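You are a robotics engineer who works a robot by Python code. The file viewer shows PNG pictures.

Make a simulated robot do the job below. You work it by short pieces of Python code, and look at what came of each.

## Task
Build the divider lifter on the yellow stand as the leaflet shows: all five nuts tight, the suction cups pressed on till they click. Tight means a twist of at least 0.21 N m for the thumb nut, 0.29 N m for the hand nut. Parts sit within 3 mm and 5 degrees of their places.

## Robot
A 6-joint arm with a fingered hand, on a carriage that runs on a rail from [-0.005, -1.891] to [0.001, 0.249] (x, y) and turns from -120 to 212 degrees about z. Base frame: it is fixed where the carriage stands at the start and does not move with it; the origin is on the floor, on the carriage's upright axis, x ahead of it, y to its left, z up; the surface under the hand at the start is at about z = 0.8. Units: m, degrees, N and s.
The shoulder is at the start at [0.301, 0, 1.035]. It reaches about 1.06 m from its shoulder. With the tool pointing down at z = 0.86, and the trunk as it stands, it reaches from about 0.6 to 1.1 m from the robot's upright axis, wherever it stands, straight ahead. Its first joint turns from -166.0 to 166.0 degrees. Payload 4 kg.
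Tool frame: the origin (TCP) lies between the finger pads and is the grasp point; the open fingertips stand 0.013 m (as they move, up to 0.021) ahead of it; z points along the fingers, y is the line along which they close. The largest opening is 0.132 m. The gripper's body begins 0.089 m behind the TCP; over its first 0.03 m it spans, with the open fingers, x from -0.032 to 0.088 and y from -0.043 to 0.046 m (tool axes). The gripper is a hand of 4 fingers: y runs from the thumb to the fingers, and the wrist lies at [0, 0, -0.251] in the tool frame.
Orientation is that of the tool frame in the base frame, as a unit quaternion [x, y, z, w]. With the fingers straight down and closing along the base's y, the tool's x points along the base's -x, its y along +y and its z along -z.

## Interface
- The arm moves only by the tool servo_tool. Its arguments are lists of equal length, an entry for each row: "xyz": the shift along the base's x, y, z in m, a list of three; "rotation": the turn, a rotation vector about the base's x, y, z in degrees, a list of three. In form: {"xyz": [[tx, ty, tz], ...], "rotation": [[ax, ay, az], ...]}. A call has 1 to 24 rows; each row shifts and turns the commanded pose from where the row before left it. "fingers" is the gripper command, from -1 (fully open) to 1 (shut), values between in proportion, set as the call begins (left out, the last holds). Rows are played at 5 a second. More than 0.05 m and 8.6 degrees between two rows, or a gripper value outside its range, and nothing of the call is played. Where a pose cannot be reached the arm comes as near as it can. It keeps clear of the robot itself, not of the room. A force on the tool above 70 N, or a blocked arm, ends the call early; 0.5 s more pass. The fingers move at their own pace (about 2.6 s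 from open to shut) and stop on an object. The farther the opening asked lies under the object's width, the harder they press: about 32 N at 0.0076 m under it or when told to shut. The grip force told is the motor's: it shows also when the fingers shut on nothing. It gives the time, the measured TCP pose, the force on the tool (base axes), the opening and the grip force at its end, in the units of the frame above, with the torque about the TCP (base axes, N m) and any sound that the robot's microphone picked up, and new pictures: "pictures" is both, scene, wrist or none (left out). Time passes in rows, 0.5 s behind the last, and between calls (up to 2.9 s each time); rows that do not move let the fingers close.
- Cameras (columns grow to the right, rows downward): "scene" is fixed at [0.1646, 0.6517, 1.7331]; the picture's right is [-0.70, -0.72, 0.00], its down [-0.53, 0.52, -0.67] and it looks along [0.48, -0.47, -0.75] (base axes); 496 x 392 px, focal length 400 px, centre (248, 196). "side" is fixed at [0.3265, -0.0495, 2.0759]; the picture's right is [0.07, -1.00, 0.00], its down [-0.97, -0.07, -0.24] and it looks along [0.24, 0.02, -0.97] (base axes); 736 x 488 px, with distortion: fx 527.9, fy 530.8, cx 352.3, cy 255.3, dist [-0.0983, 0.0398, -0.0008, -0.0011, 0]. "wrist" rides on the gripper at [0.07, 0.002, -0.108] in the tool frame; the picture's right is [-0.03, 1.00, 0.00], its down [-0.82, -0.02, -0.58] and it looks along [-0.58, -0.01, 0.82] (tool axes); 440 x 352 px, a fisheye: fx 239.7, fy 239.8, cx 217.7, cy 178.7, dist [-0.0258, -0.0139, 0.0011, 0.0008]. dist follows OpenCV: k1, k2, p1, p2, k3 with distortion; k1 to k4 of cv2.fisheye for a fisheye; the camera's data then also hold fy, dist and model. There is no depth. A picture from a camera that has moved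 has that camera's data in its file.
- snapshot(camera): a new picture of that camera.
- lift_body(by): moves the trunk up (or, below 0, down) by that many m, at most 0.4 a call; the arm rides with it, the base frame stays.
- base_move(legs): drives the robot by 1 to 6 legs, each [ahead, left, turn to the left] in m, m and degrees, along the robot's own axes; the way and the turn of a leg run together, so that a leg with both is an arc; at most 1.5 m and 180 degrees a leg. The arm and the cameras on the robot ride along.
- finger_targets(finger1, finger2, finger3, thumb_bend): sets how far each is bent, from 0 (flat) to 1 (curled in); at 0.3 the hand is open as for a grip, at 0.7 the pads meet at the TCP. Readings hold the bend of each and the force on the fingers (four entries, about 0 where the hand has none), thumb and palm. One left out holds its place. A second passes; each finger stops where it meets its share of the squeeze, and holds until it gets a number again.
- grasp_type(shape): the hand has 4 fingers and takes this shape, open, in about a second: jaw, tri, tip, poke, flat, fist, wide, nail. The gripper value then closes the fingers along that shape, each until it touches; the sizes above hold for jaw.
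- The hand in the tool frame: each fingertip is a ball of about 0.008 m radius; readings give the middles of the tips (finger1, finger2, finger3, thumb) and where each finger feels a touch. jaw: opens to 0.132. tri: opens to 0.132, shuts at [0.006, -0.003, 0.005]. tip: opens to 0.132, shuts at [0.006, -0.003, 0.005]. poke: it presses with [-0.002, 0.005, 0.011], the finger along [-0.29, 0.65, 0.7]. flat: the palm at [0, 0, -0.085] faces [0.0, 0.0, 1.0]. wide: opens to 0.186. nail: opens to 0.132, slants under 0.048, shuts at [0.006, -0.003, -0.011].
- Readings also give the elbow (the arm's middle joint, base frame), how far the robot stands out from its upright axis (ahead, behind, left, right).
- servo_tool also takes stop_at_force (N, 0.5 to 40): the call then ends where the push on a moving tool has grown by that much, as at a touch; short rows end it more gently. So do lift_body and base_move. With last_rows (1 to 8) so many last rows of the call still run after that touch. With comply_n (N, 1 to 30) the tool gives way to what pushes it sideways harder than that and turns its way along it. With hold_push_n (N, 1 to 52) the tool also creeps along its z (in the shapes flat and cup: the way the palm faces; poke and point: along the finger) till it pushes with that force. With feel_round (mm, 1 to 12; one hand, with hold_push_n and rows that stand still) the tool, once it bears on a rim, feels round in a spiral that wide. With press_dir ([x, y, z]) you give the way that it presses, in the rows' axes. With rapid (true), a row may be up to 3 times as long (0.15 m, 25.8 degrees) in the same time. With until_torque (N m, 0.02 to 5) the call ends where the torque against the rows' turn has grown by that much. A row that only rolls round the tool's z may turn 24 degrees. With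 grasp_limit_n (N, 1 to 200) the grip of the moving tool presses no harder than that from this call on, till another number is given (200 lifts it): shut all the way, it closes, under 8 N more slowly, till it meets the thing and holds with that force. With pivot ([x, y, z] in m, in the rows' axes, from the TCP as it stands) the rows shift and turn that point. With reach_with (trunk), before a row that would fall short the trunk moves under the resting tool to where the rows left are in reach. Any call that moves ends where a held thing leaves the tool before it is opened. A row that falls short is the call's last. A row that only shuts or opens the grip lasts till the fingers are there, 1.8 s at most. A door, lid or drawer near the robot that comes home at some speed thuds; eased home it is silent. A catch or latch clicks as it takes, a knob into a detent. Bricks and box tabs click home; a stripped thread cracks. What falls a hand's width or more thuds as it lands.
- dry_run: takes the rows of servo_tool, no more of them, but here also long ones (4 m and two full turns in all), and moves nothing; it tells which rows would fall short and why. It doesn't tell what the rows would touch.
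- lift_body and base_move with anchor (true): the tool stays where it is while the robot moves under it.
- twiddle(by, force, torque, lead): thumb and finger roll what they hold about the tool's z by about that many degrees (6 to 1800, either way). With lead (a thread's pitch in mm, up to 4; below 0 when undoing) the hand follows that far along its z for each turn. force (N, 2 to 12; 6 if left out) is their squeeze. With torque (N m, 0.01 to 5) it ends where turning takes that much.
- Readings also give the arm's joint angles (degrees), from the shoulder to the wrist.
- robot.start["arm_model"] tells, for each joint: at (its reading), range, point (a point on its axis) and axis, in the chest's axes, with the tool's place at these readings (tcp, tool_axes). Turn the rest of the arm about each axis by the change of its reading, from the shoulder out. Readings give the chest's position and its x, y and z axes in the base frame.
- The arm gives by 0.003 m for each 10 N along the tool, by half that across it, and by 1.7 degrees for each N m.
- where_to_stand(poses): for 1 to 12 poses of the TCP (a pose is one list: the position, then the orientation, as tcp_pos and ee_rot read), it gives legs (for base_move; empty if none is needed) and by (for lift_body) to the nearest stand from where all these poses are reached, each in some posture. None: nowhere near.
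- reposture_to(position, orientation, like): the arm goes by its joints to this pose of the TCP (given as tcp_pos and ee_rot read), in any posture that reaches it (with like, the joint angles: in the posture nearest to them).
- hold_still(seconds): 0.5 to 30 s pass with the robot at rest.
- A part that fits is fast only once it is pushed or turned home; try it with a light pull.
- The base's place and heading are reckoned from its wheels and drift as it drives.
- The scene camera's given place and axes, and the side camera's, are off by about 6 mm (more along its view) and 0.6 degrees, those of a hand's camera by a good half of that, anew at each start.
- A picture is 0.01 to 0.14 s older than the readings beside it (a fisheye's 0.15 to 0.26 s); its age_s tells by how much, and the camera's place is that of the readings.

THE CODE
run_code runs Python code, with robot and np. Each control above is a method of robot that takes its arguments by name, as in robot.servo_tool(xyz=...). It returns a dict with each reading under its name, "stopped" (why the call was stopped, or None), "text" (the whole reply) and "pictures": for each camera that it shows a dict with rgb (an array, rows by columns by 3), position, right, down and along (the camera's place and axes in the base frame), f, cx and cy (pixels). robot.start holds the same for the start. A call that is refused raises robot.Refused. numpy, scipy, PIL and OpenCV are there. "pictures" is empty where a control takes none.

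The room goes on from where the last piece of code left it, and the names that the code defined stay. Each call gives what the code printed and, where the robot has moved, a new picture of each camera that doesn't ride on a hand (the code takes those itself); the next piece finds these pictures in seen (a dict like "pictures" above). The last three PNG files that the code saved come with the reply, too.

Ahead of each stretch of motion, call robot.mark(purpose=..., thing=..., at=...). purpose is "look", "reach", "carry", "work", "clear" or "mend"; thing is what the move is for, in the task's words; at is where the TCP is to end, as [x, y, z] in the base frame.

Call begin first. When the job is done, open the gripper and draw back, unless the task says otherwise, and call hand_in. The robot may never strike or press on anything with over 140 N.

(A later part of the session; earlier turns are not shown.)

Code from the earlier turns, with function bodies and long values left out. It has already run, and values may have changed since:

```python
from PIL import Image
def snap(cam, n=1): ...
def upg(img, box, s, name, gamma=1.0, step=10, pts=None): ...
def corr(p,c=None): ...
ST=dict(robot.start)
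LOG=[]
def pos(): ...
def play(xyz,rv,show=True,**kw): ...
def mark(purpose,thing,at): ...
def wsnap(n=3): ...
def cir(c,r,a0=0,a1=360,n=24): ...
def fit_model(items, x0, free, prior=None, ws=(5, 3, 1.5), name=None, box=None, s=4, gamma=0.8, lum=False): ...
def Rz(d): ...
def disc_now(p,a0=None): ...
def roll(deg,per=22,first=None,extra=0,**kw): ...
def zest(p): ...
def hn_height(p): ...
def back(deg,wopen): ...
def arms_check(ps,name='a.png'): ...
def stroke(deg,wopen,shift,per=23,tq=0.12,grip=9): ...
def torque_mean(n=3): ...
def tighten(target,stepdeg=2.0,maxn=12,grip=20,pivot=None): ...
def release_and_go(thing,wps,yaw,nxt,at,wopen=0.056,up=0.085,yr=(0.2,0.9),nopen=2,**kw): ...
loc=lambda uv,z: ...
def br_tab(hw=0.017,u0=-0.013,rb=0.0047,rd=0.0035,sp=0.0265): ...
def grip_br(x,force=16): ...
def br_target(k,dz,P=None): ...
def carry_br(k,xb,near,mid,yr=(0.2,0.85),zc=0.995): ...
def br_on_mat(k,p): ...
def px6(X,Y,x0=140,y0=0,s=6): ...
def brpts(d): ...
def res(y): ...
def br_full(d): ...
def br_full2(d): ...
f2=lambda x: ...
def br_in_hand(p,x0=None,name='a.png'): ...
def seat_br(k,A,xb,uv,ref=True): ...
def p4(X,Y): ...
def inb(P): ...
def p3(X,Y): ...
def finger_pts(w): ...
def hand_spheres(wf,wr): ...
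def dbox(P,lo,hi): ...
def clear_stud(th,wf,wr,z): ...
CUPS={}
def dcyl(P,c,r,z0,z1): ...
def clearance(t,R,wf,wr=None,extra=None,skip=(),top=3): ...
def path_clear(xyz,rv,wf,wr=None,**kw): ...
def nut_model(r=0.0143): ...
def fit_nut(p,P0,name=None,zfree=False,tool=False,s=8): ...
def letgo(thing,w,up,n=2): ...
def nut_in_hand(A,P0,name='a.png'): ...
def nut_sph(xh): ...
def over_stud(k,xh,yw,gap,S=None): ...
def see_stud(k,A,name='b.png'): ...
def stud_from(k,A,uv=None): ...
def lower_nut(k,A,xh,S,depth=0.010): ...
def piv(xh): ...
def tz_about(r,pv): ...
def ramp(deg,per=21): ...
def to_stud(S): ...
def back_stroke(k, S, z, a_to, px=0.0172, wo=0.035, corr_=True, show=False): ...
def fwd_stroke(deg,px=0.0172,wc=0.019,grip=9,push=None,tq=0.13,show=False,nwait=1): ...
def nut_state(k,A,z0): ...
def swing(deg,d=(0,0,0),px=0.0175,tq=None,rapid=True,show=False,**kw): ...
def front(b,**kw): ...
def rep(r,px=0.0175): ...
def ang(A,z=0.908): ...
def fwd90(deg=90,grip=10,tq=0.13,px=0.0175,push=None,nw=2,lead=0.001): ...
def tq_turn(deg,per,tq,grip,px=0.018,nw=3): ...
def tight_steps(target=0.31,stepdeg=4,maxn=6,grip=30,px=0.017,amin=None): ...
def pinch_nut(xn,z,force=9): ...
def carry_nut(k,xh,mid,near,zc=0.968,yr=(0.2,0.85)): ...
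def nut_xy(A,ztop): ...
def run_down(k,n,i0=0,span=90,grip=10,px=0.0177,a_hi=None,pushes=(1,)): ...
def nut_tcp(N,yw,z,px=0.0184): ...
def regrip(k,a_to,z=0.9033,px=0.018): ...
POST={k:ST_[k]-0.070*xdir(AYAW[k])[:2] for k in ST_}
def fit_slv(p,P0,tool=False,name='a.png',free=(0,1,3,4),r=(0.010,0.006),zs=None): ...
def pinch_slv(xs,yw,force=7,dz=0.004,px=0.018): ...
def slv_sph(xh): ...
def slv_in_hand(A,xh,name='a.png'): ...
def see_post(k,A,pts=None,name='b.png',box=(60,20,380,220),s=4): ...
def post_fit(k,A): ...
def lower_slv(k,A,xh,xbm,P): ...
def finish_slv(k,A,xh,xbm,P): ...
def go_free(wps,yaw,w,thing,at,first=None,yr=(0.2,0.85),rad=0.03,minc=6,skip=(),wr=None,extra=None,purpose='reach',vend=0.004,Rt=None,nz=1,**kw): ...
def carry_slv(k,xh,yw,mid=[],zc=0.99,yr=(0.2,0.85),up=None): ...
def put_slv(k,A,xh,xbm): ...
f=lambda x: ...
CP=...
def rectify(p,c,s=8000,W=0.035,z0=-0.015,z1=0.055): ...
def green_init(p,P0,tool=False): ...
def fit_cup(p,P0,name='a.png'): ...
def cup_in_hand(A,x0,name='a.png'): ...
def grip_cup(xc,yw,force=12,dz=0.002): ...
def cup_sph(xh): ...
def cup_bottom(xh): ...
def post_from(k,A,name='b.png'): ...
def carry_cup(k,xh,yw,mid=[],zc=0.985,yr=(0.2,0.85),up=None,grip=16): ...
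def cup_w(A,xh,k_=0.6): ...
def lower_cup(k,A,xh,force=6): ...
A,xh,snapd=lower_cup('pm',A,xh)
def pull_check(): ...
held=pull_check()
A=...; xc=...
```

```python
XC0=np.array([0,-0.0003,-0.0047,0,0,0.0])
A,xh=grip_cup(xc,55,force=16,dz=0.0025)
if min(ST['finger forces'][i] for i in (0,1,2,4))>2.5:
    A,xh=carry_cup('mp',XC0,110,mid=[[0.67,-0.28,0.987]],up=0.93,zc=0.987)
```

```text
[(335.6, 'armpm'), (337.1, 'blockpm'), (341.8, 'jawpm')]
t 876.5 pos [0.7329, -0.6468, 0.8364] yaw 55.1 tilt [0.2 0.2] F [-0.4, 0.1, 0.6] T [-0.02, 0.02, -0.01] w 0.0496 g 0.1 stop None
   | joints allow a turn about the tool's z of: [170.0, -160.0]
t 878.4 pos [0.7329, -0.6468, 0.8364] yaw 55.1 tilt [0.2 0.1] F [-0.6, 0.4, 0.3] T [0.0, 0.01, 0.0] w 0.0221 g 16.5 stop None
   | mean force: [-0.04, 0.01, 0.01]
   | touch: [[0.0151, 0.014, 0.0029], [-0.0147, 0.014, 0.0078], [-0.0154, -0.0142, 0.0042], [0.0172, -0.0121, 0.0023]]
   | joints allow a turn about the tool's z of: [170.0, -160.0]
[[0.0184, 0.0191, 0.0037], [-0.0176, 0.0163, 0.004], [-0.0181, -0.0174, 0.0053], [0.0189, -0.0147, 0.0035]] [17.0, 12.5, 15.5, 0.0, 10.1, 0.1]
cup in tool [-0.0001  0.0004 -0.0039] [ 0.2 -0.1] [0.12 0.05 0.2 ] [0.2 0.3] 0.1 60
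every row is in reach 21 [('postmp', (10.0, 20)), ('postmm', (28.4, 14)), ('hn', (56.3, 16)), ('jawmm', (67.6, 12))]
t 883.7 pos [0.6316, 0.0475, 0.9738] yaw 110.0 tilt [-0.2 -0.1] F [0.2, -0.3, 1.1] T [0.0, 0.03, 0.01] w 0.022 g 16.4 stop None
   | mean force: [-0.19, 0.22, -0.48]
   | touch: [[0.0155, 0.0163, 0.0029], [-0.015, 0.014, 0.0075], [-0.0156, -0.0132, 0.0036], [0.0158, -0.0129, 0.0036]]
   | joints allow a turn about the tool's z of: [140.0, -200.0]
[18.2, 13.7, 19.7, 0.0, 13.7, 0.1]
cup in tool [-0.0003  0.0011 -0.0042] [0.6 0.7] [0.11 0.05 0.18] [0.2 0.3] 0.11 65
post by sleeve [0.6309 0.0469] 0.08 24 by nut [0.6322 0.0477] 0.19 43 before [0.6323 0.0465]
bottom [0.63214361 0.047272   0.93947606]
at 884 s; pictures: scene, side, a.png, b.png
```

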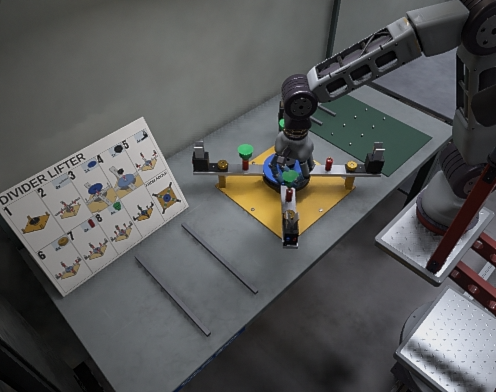

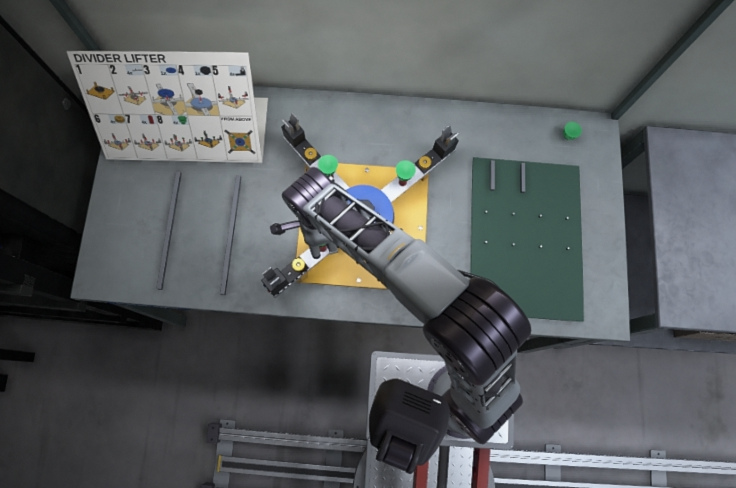

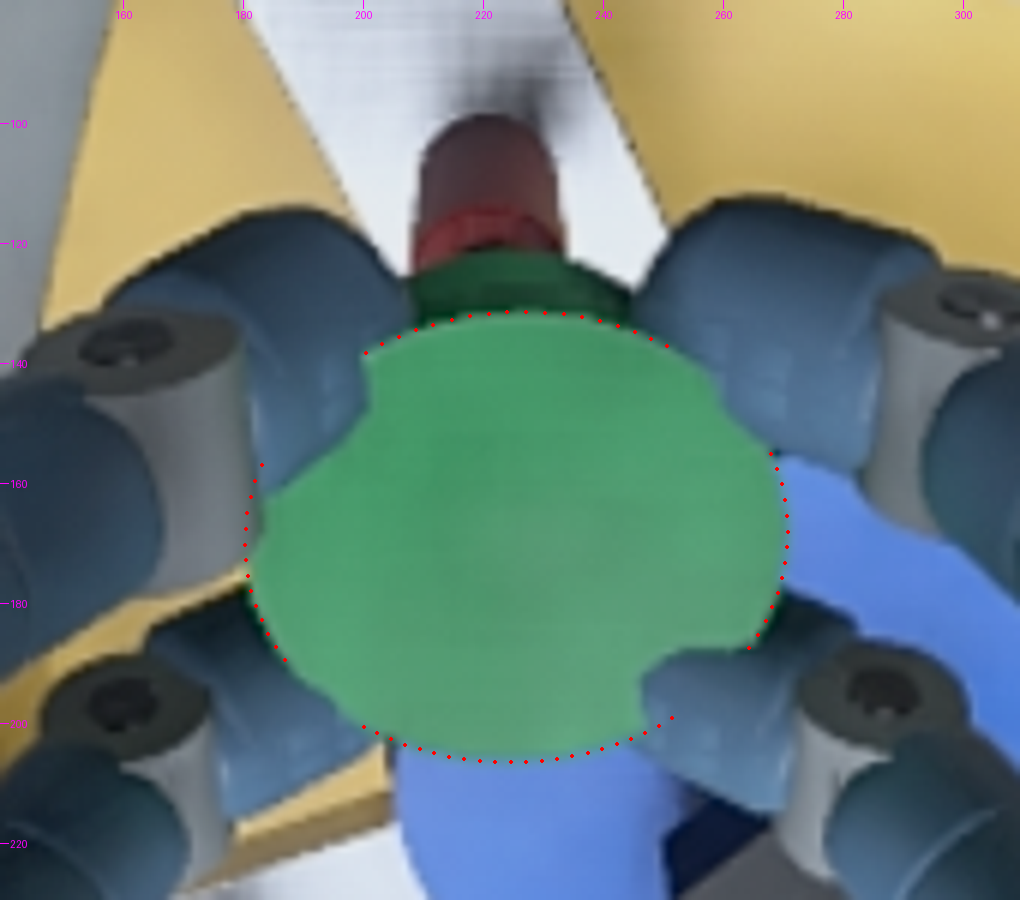

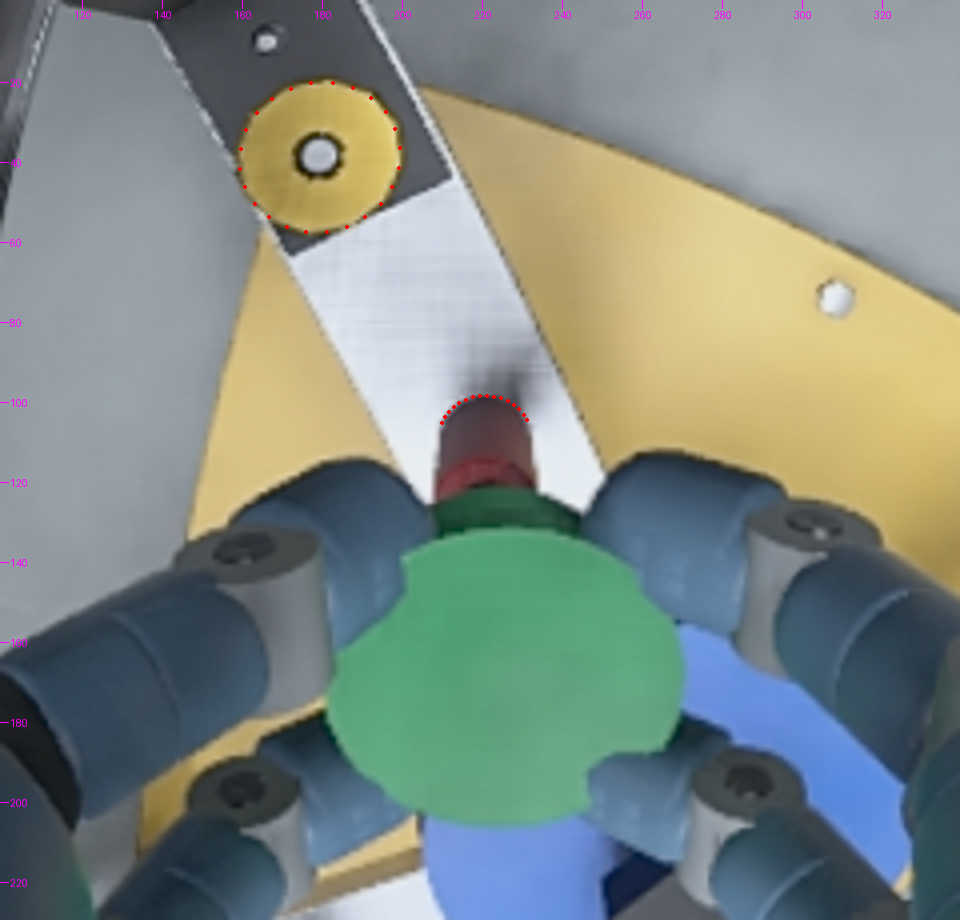

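```python
A,xh,snapd=lower_cup('mp',A,xh)
held=snapd and pull_check()
if held:
    CUPS['mp']=1
    C=CP['cup2']+[0,0,0.0378]; G=C-[0,0,0.002]; p0=pos()
    ok=go_free([[p0[0],p0[1],1.0],[0.80,-0.30,0.995],[G[0]-0.012,G[1]+0.022,0.925],G+[0,0,0.034]],165,0.05,'suction cup',G,first=letgo('suction cup',0.05,0.045),yr=(0.15,0.8),skip=('cupmp',),minc=6,rad=0.03,nz=2)
    if ok:
        A=wsnap(4); xc=fit_cup(A,C); upg(A['rgb'],(0,0,440,352),2,'b.png',0.7,step=20)
```

```text
post by sleeve [0.6309 0.0469] 0.08 24 by nut [0.6322 0.0477] 0.19 43 before [0.6323 0.0465]
shift [-0.0009  0.0001  0.    ] gap 0.008472417175384384
t 887.0 pos [0.6318, 0.0464, 0.9559] yaw 110.0 tilt [-0.  -0.3] F [2.0, -0.9, 0.1] T [0.0, -0.04, -0.01] w 0.0215 g 16.3 stop stopped in row 14: the force on the tool changed by as much as was asked; the commanded pose now lies on the row's line, as far along as the tool got
   | touch: [[0.0151, 0.015, 0.0034], [-0.015, 0.0142, 0.0067], [-0.0151, -0.0124, 0.0026], [0.0166, -0.0127, 0.0034]]
   | joints allow a turn about the tool's z of: [140.0, -200.0]
   | heard: snap
   | stopped in row 14: the force on the tool changed by as much as was asked; the commanded pose now lies on the row's line, as far along as the tool got
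cup in tool [-0.0002  0.001  -0.0046] [0.2 0.2] [0.11 0.05 0.18] [0.2 0.3] 0.11 67
top [0.63224679 0.04640575 0.96044252] [18.7, 14.7, 20.8, 0.0, 12.8, 0.0] True
t 888.3 pos [0.6316, 0.0463, 0.9562] yaw 110.0 tilt [-0.2 -0.3] F [2.3, -3.1, -6.3] T [0.01, -0.04, 0.03] w 0.0212 g 16.0 stop None
   | touch: [[0.0154, 0.0165, 0.003], [-0.0141, 0.0148, 0.0066], [-0.0155, -0.0138, 0.0045], [0.0162, -0.0117, 0.0034]]
   | joints allow a turn about the tool's z of: [140.0, -200.0]
every row is in reach 21 [('cuppm', (32.1, 6)), ('postmp', (33.9, 0)), ('jawpm', (54.6, 9)), ('hn', (63.9, 4))]
t 890.3 pos [0.6316, 0.0464, 0.9562] yaw 110.0 tilt [-0.2 -0.1] F [-0.4, -0.7, 0.0] T [-0.02, 0.03, -0.02] w 0.0493 g 0.0 stop None
   | mean force: [0.36, -0.47, -0.01]
   | joints allow a turn about the tool's z of: [140.0, -200.0]
[0.0, 0.1, 0.0, 0.0, 0.0, 0.0]
t 895.0 pos [1.0091, -0.5798, 0.8731] yaw 165.2 tilt [0.2 0.3] F [0.0, 0.3, -0.2] T [0.0, -0.01, -0.02] w 0.0497 g 0.0 stop None
   | mean force: [0.0, 0.01, 0.33]
   | joints allow a turn about the tool's z of: [270.0, -70.0]
cup [ 1.0102 -0.577   0.8383  0.0228] 0.12 58
at 895 s; pictures: scene, side, a.png, b.png
```

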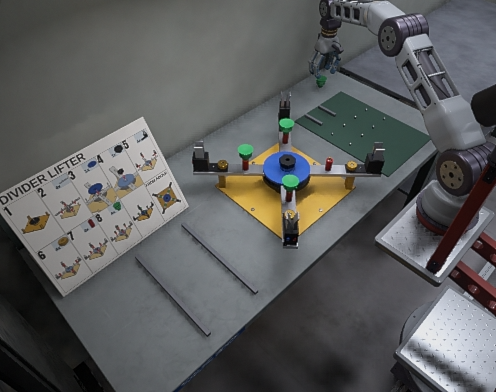

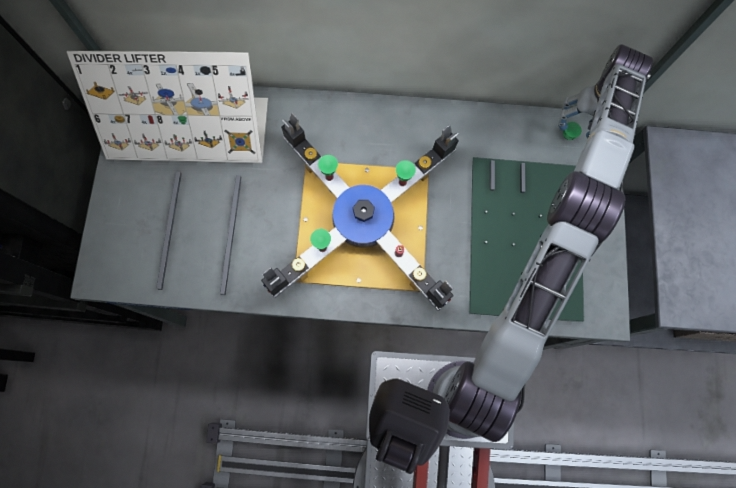

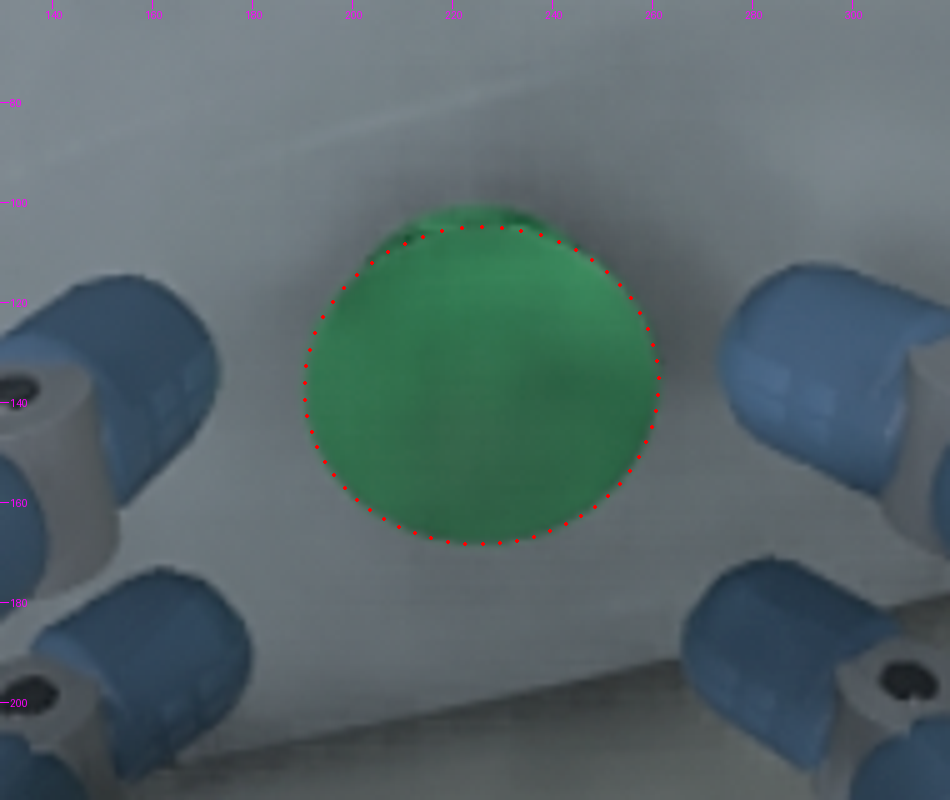

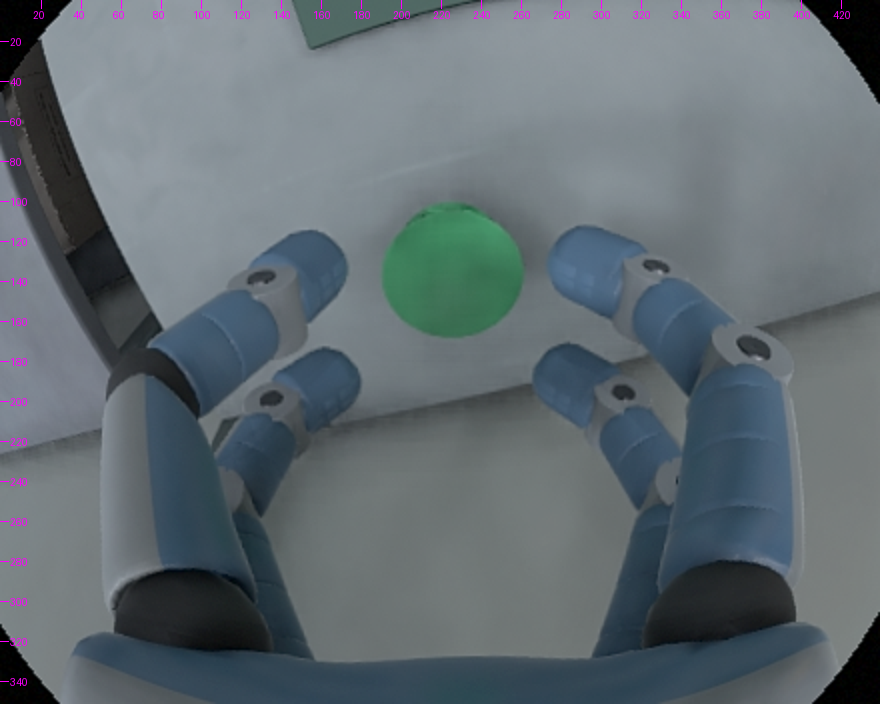

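```python
POST['mm']=np.array([0.6325,-0.1316])
A,xh=grip_cup(xc,167,force=16,dz=0.0025)
if min(ST['finger forces'][i] for i in (0,1,2,4))>2.5:
    A,xh=carry_cup('mm',XC0,195,mid=[[0.76,-0.29,0.987]],up=0.92,zc=0.987)
```

```text
[(257.5, 'armpm'), (272.3, 'blockpm'), (282.5, 'jawpm')]
t 896.2 pos [1.0083, -0.5757, 0.8368] yaw 166.9 tilt [-0.1 -0.1] F [0.3, 0.5, -0.3] T [-0.01, 0.02, -0.01] w 0.0497 g 0.0 stop None
   | joints allow a turn about the tool's z of: [270.0, -70.0]
t 898.1 pos [1.0082, -0.5757, 0.8369] yaw 166.9 tilt [-0.1 -0.1] F [-0.8, -1.0, -0.4] T [0.0, -0.02, 0.01] w 0.0228 g 16.0 stop None
   | mean force: [0.06, -0.34, 0.02]
   | touch: [[0.0161, 0.0138, 0.0038], [-0.0153, 0.0141, 0.0045], [-0.0161, -0.0144, 0.0055], [0.0173, -0.014, 0.0033]]
   | joints allow a turn about the tool's z of: [270.0, -70.0]
[[0.0183, 0.0156, 0.0037], [-0.0179, 0.0173, 0.0038], [-0.0179, -0.0155, 0.0039], [0.0193, -0.017, 0.0038]] [11.6, 17.1, 11.4, 0.0, 17.4, 0.1]
cup in tool [-0.0002 -0.0005 -0.003 ] [-1.2 -0.9] [0.11 0.05 0.18] [0.2 0.4] 0.18 66
every row is in reach 18 [('postmm', (10.0, 17)), ('cuppm', (82.1, 12)), ('jawpm', (87.9, 9)), ('blockpm', (176.4, 5))]
t 902.8 pos [0.6318, -0.1307, 0.9726] yaw 194.9 tilt [-0.3  0.2] F [-0.2, 0.5, 0.4] T [0.0, 0.03, 0.03] w 0.0218 g 16.2 stop None
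   | mean force: [-0.3, 0.04, -0.21]
   | touch: [[0.0158, 0.013, 0.005], [-0.0149, 0.014, 0.0033], [-0.0162, -0.0147, 0.0061], [0.0158, -0.0144, 0.0041]]
   | joints allow a turn about the tool's z of: [250.0, -90.0]
[12.2, 18.0, 13.1, 0.0, 19.3, 0.0]
cup in tool [-0.0006 -0.0006 -0.0031] [-0.5 -0.9] [0.12 0.05 0.2 ] [0.2 0.3] 0.13 64
post by sleeve [ 0.6323 -0.1316] 0.1 24 by nut [ 0.6322 -0.131 ] 0.25 52 before [ 0.6325 -0.1316]
bottom [ 0.633085   -0.13007906  0.93593756]
at 903 s; pictures: scene, side, a.png, b.png
```

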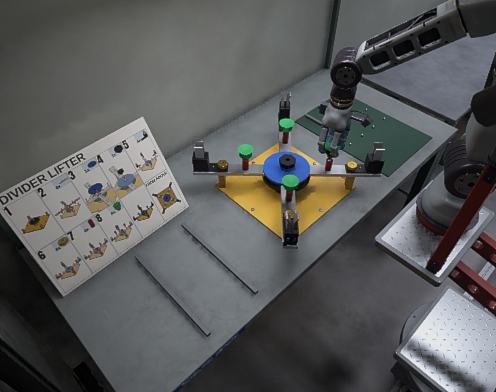

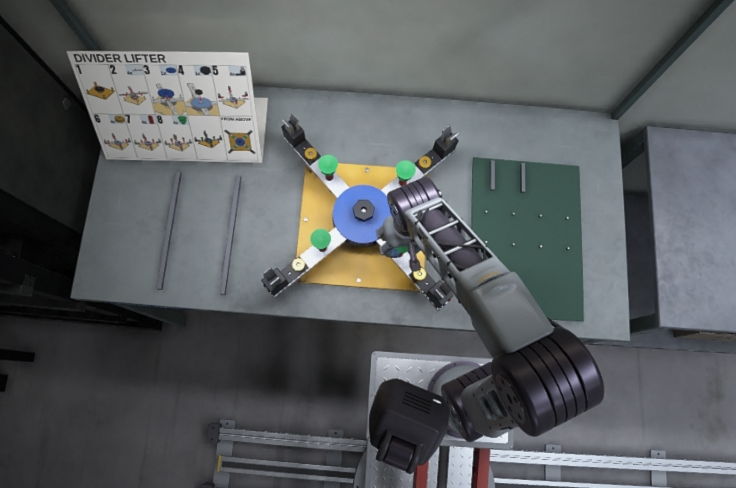

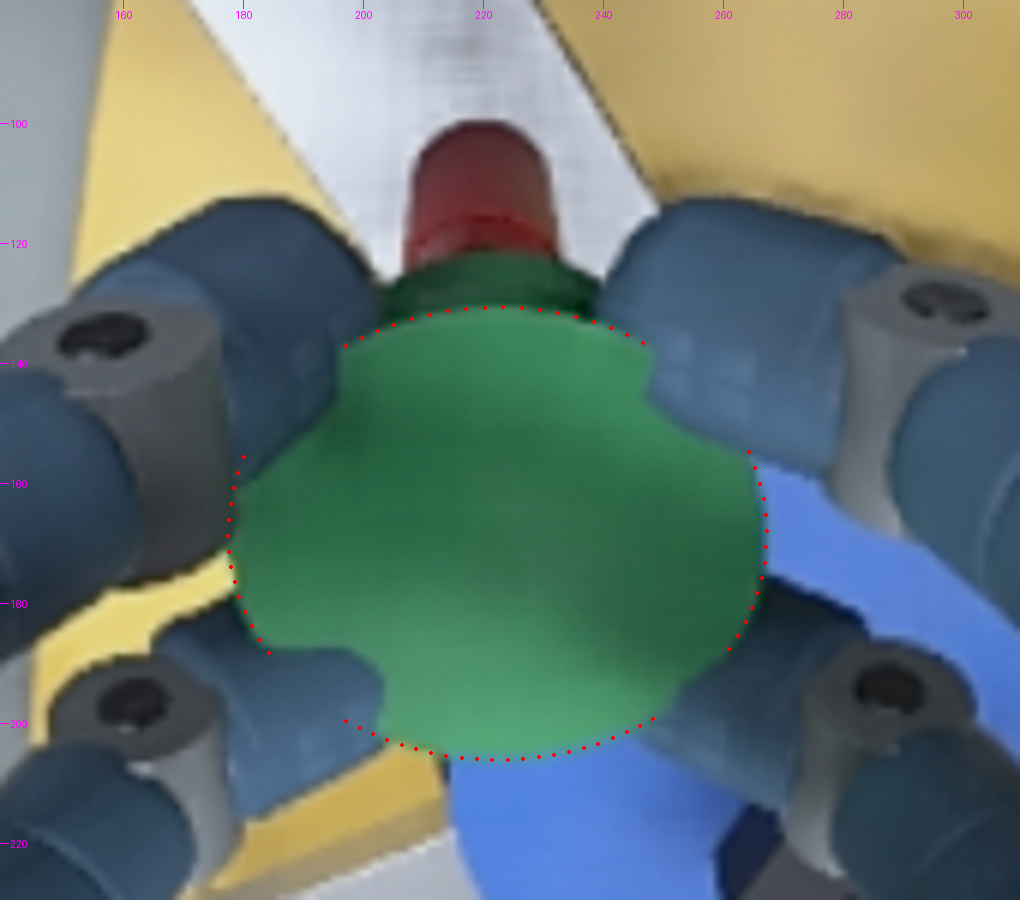

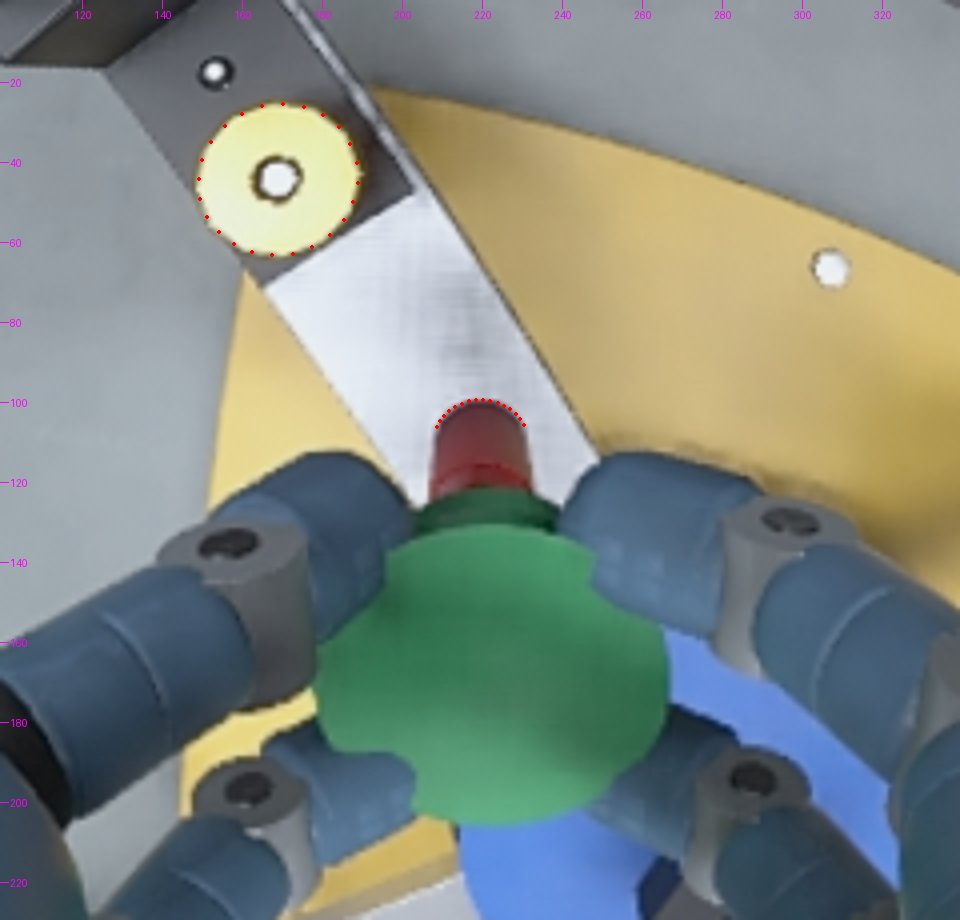

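```python
A,xh,snapd=lower_cup('mm',A,xh)
held=snapd and pull_check()
if held:
    CUPS['mm']=1; p0=pos(); E=[0.64,-0.33,1.08]
    ok=go_free([[p0[0],p0[1],1.02],E],225,0.07,'suction cup',E,first=letgo('suction cup',0.07,0.06),yr=(0.3,0.95),skip=('cupmm',),minc=6,rad=0.03,purpose='clear',nz=1)
    A=wsnap(4); upg(A['rgb'],(0,0,440,352),3,'a.png',0.7,step=20)
    S2=snap('scene',4); upg(S2['rgb'],(180,85,395,260),6,'b.png',0.7,step=20)
    S3=snap('side',4); upg(S3['rgb'],(250,105,470,320),5,'c.png',0.9,step=20)
```

```text
post by sleeve [ 0.6323 -0.1316] 0.1 24 by nut [ 0.6322 -0.131 ] 0.25 52 before [ 0.6325 -0.1316]
shift [-0.0008 -0.0009  0.    ] gap 0.004932733005985401
t 906.4 pos [0.632, -0.1311, 0.955] yaw 194.9 tilt [-0.2  0.1] F [-1.3, 0.5, 0.0] T [-0.07, -0.02, 0.04] w 0.0222 g 16.0 stop stopped in row 15: the force on the tool changed by as much as was asked; the commanded pose now lies on the row's line, as far along as the tool got
   | touch: [[0.0159, 0.0139, 0.0036], [-0.015, 0.0138, 0.0044], [-0.0164, -0.0135, 0.0067], [0.0171, -0.014, 0.003]]
   | joints allow a turn about the tool's z of: [250.0, -90.0]
   | heard: snap
   | stopped in row 15: the force on the tool changed by as much as was asked; the commanded pose now lies on the row's line, as far along as the tool got
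cup in tool [-0.0005 -0.     -0.0036] [-0.2  0.1] [0.12 0.05 0.19] [0.2 0.3] 0.19 67
top [ 0.63265226 -0.13082528  0.95893011] [12.9, 19.5, 13.8, 0.0, 20.9, 0.1] True
t 907.7 pos [0.632, -0.1313, 0.9553] yaw 194.9 tilt [-0.4  0.2] F [-1.5, 3.5, -8.2] T [-0.02, 0.0, 0.01] w 0.0222 g 15.8 stop None
   | touch: [[0.0159, 0.0135, 0.004], [-0.0151, 0.0139, 0.0039], [-0.0151, -0.0134, 0.0075], [0.016, -0.0141, 0.0025]]
   | joints allow a turn about the tool's z of: [250.0, -90.0]
every row is in reach 9 [('postmm', (40.8, 0)), ('jawmm', (77.0, 4))]
t 910.5 pos [0.632, -0.131, 0.9552] yaw 194.9 tilt [-0.3  0.2] F [0.0, -0.2, -0.3] T [0.03, 0.01, 0.01] w 0.069 g 0.0 stop None
   | mean force: [0.1, 0.1, 0.1]
   | joints allow a turn about the tool's z of: [250.0, -90.0]
[0.0, 0.1, 0.0, 0.0, 0.0, 0.1]
t 912.9 pos [0.6378, -0.3309, 1.0833] yaw 225.0 tilt [0.2 0.2] F [0.5, 0.1, -0.1] T [-0.01, 0.0, -0.02] w 0.069 g 0.1 stop None
   | joints allow a turn about the tool's z of: [310.0, -30.0]
at 913 s; pictures: scene, side, a.png, b.png, c.png
```

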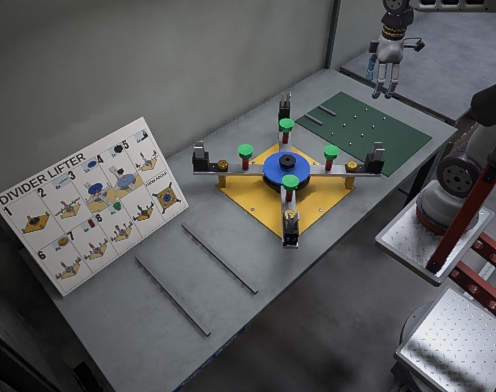

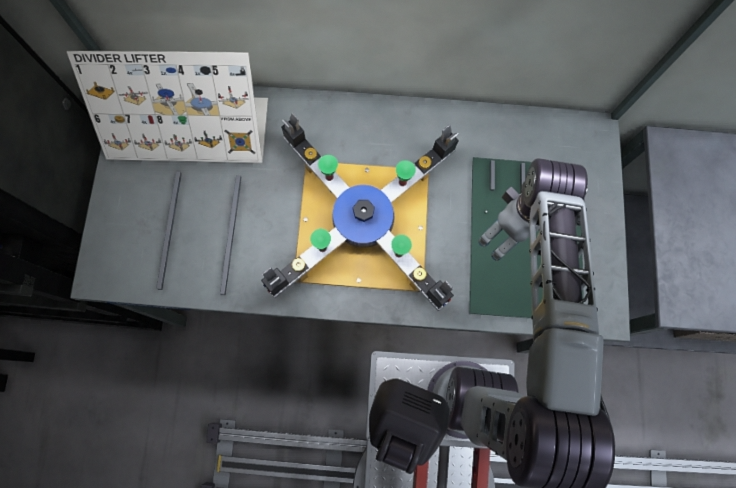

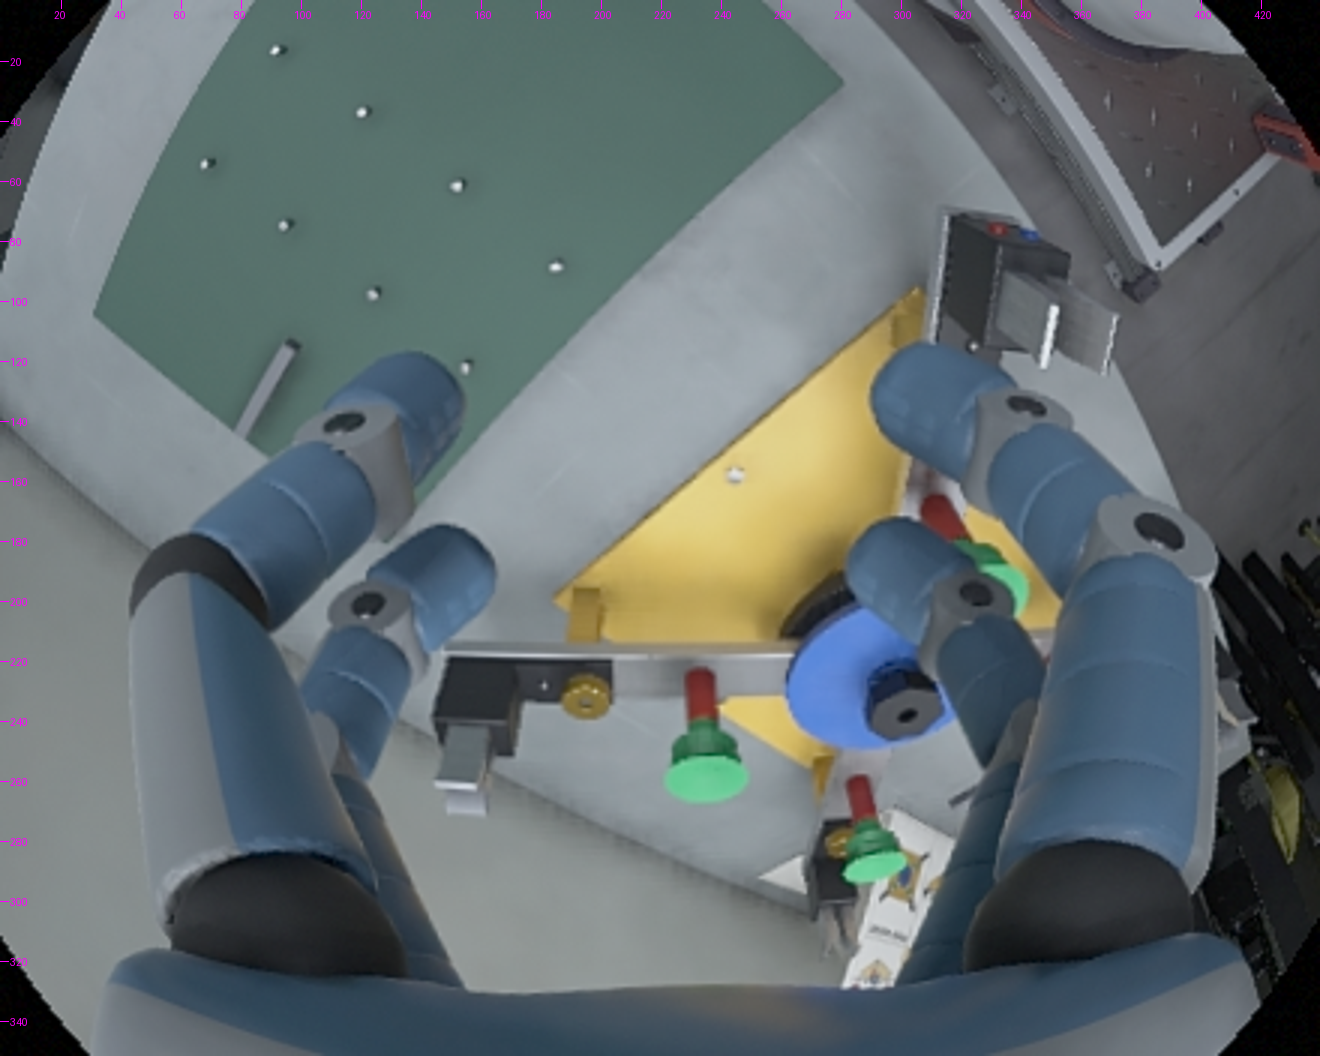

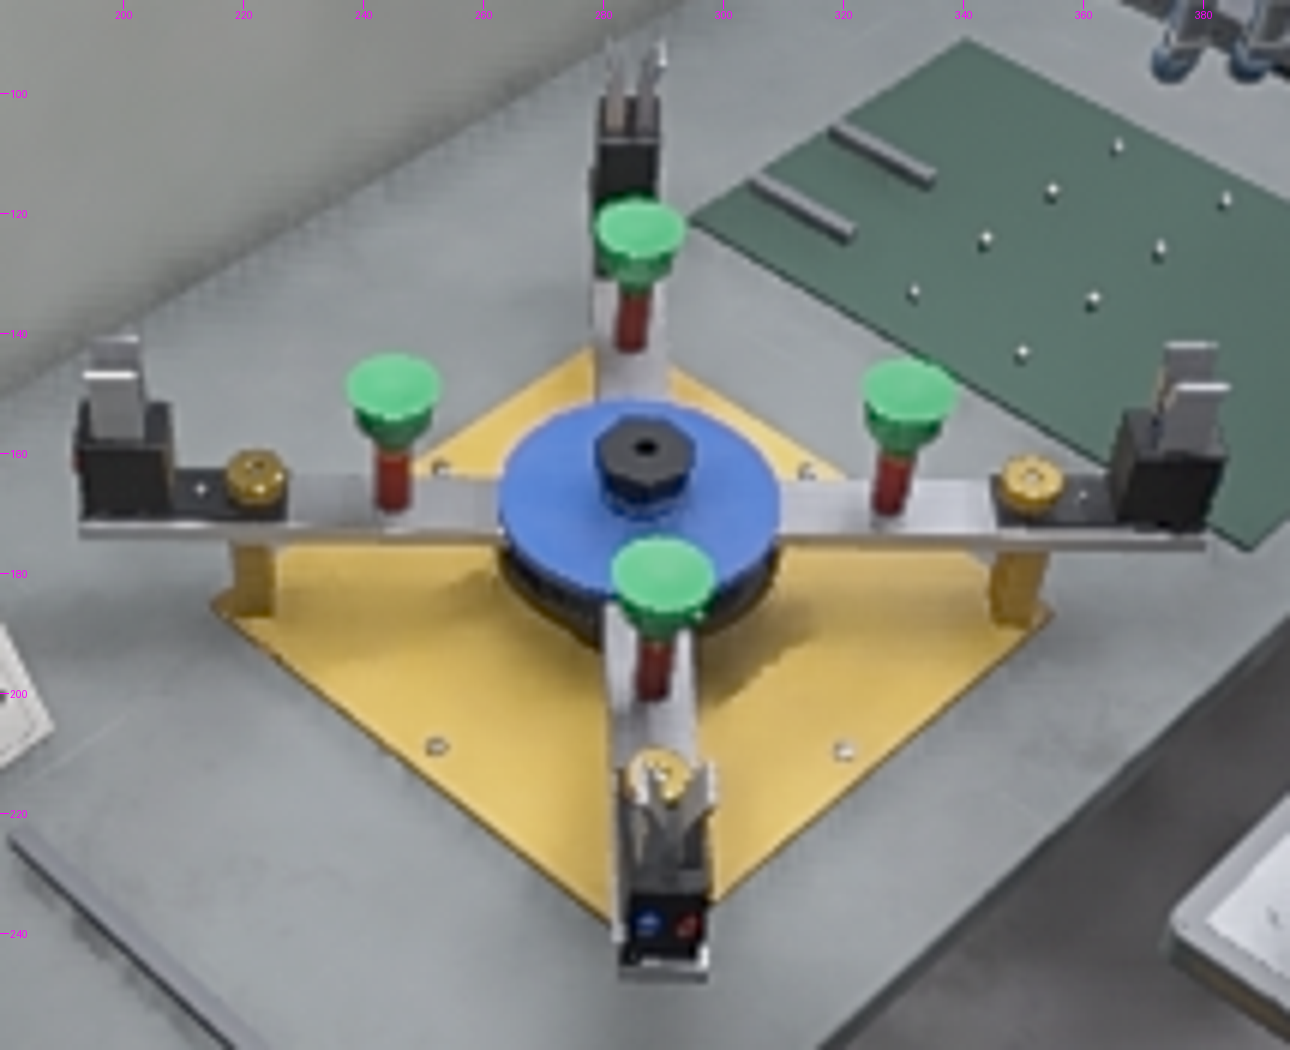

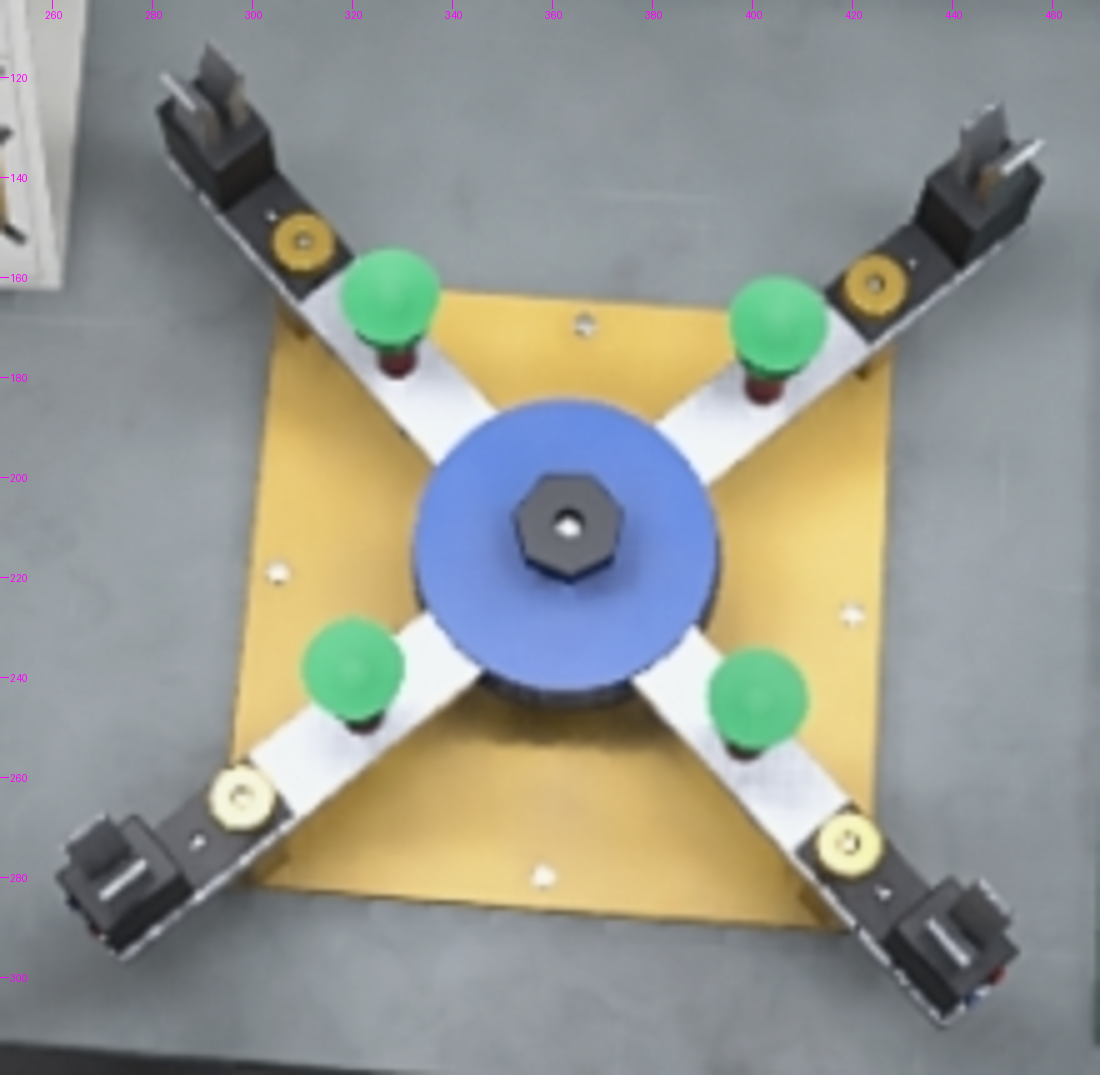

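```python
S2['cam']='scene'; S3['cam']='side'
for k in ('pp','pm','mp','mm'):
    f=lambda x: cir(x[:3],0.023,n=40)
    x,sd,e,n=fit_model([(corr(S2),f),(corr(S3),f)],np.r_[POST[k],0.960],[0,1,2],ws=(1.5,1.2))
    print(k,np.round(x,4),'off post mm',np.round((x[:2]-POST[k])*1000,1),round(e,2))
for r in LOG:
    for l in r.get('text','').split('\n'):
        if l.startswith('heard'): print(r['clock'],l)
print('max force at call ends',max(np.linalg.norm(r['wrist_force']) for r in LOG if 'wrist_force' in r))
a=robot.start['pictures'].get('side')
if a is not None: Image.fromarray(np.concatenate([a['rgb'][40:360],S3['rgb'][40:360]],0)).resize((1104,960),Image.BICUBIC).save('a.png')
else: print(list(robot.start['pictures'])); a=robot.start['pictures']['scene']; Image.fromarray(np.concatenate([a['rgb'],S2['rgb']],1)).resize((1488,588),Image.BICUBIC).save('a.png')
```

```text
pp [0.8076 0.0457 0.9609] off post mm [-1.5 -1. ] 0.11
pm [ 0.8075 -0.1321  0.9604] off post mm [-0.1 -0.3] 0.18
mp [0.6314 0.0465 0.9601] off post mm [-0.9  0. ] 0.11
mm [ 0.6312 -0.131   0.9601] off post mm [-1.3  0.6] 0.17
847.8 heard: snap
868.3 heard: snap
887.0 heard: snap
906.4 heard: snap
max force at call ends 9.041017641836564
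at 913 s; pictures: a.png
```

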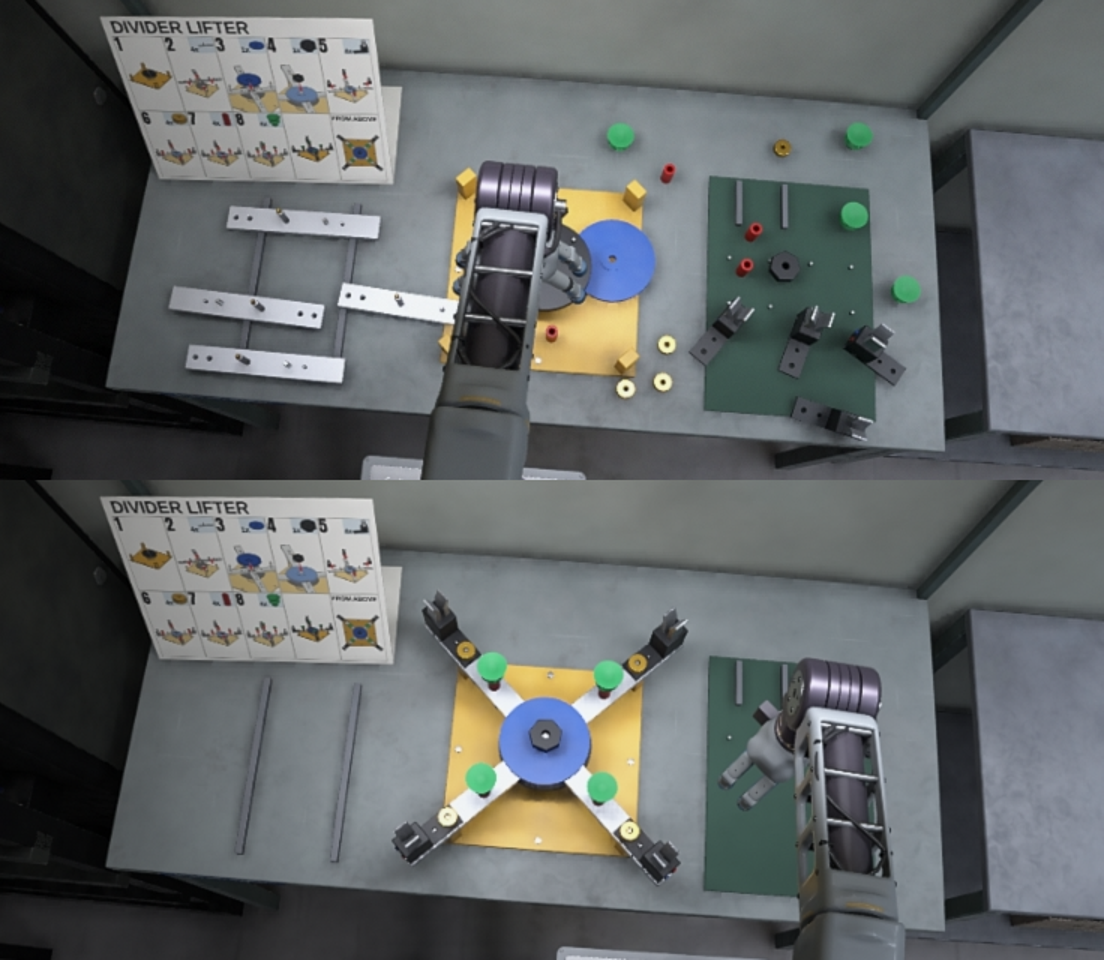

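Request:
hand_in()

```text
Handed in.
```

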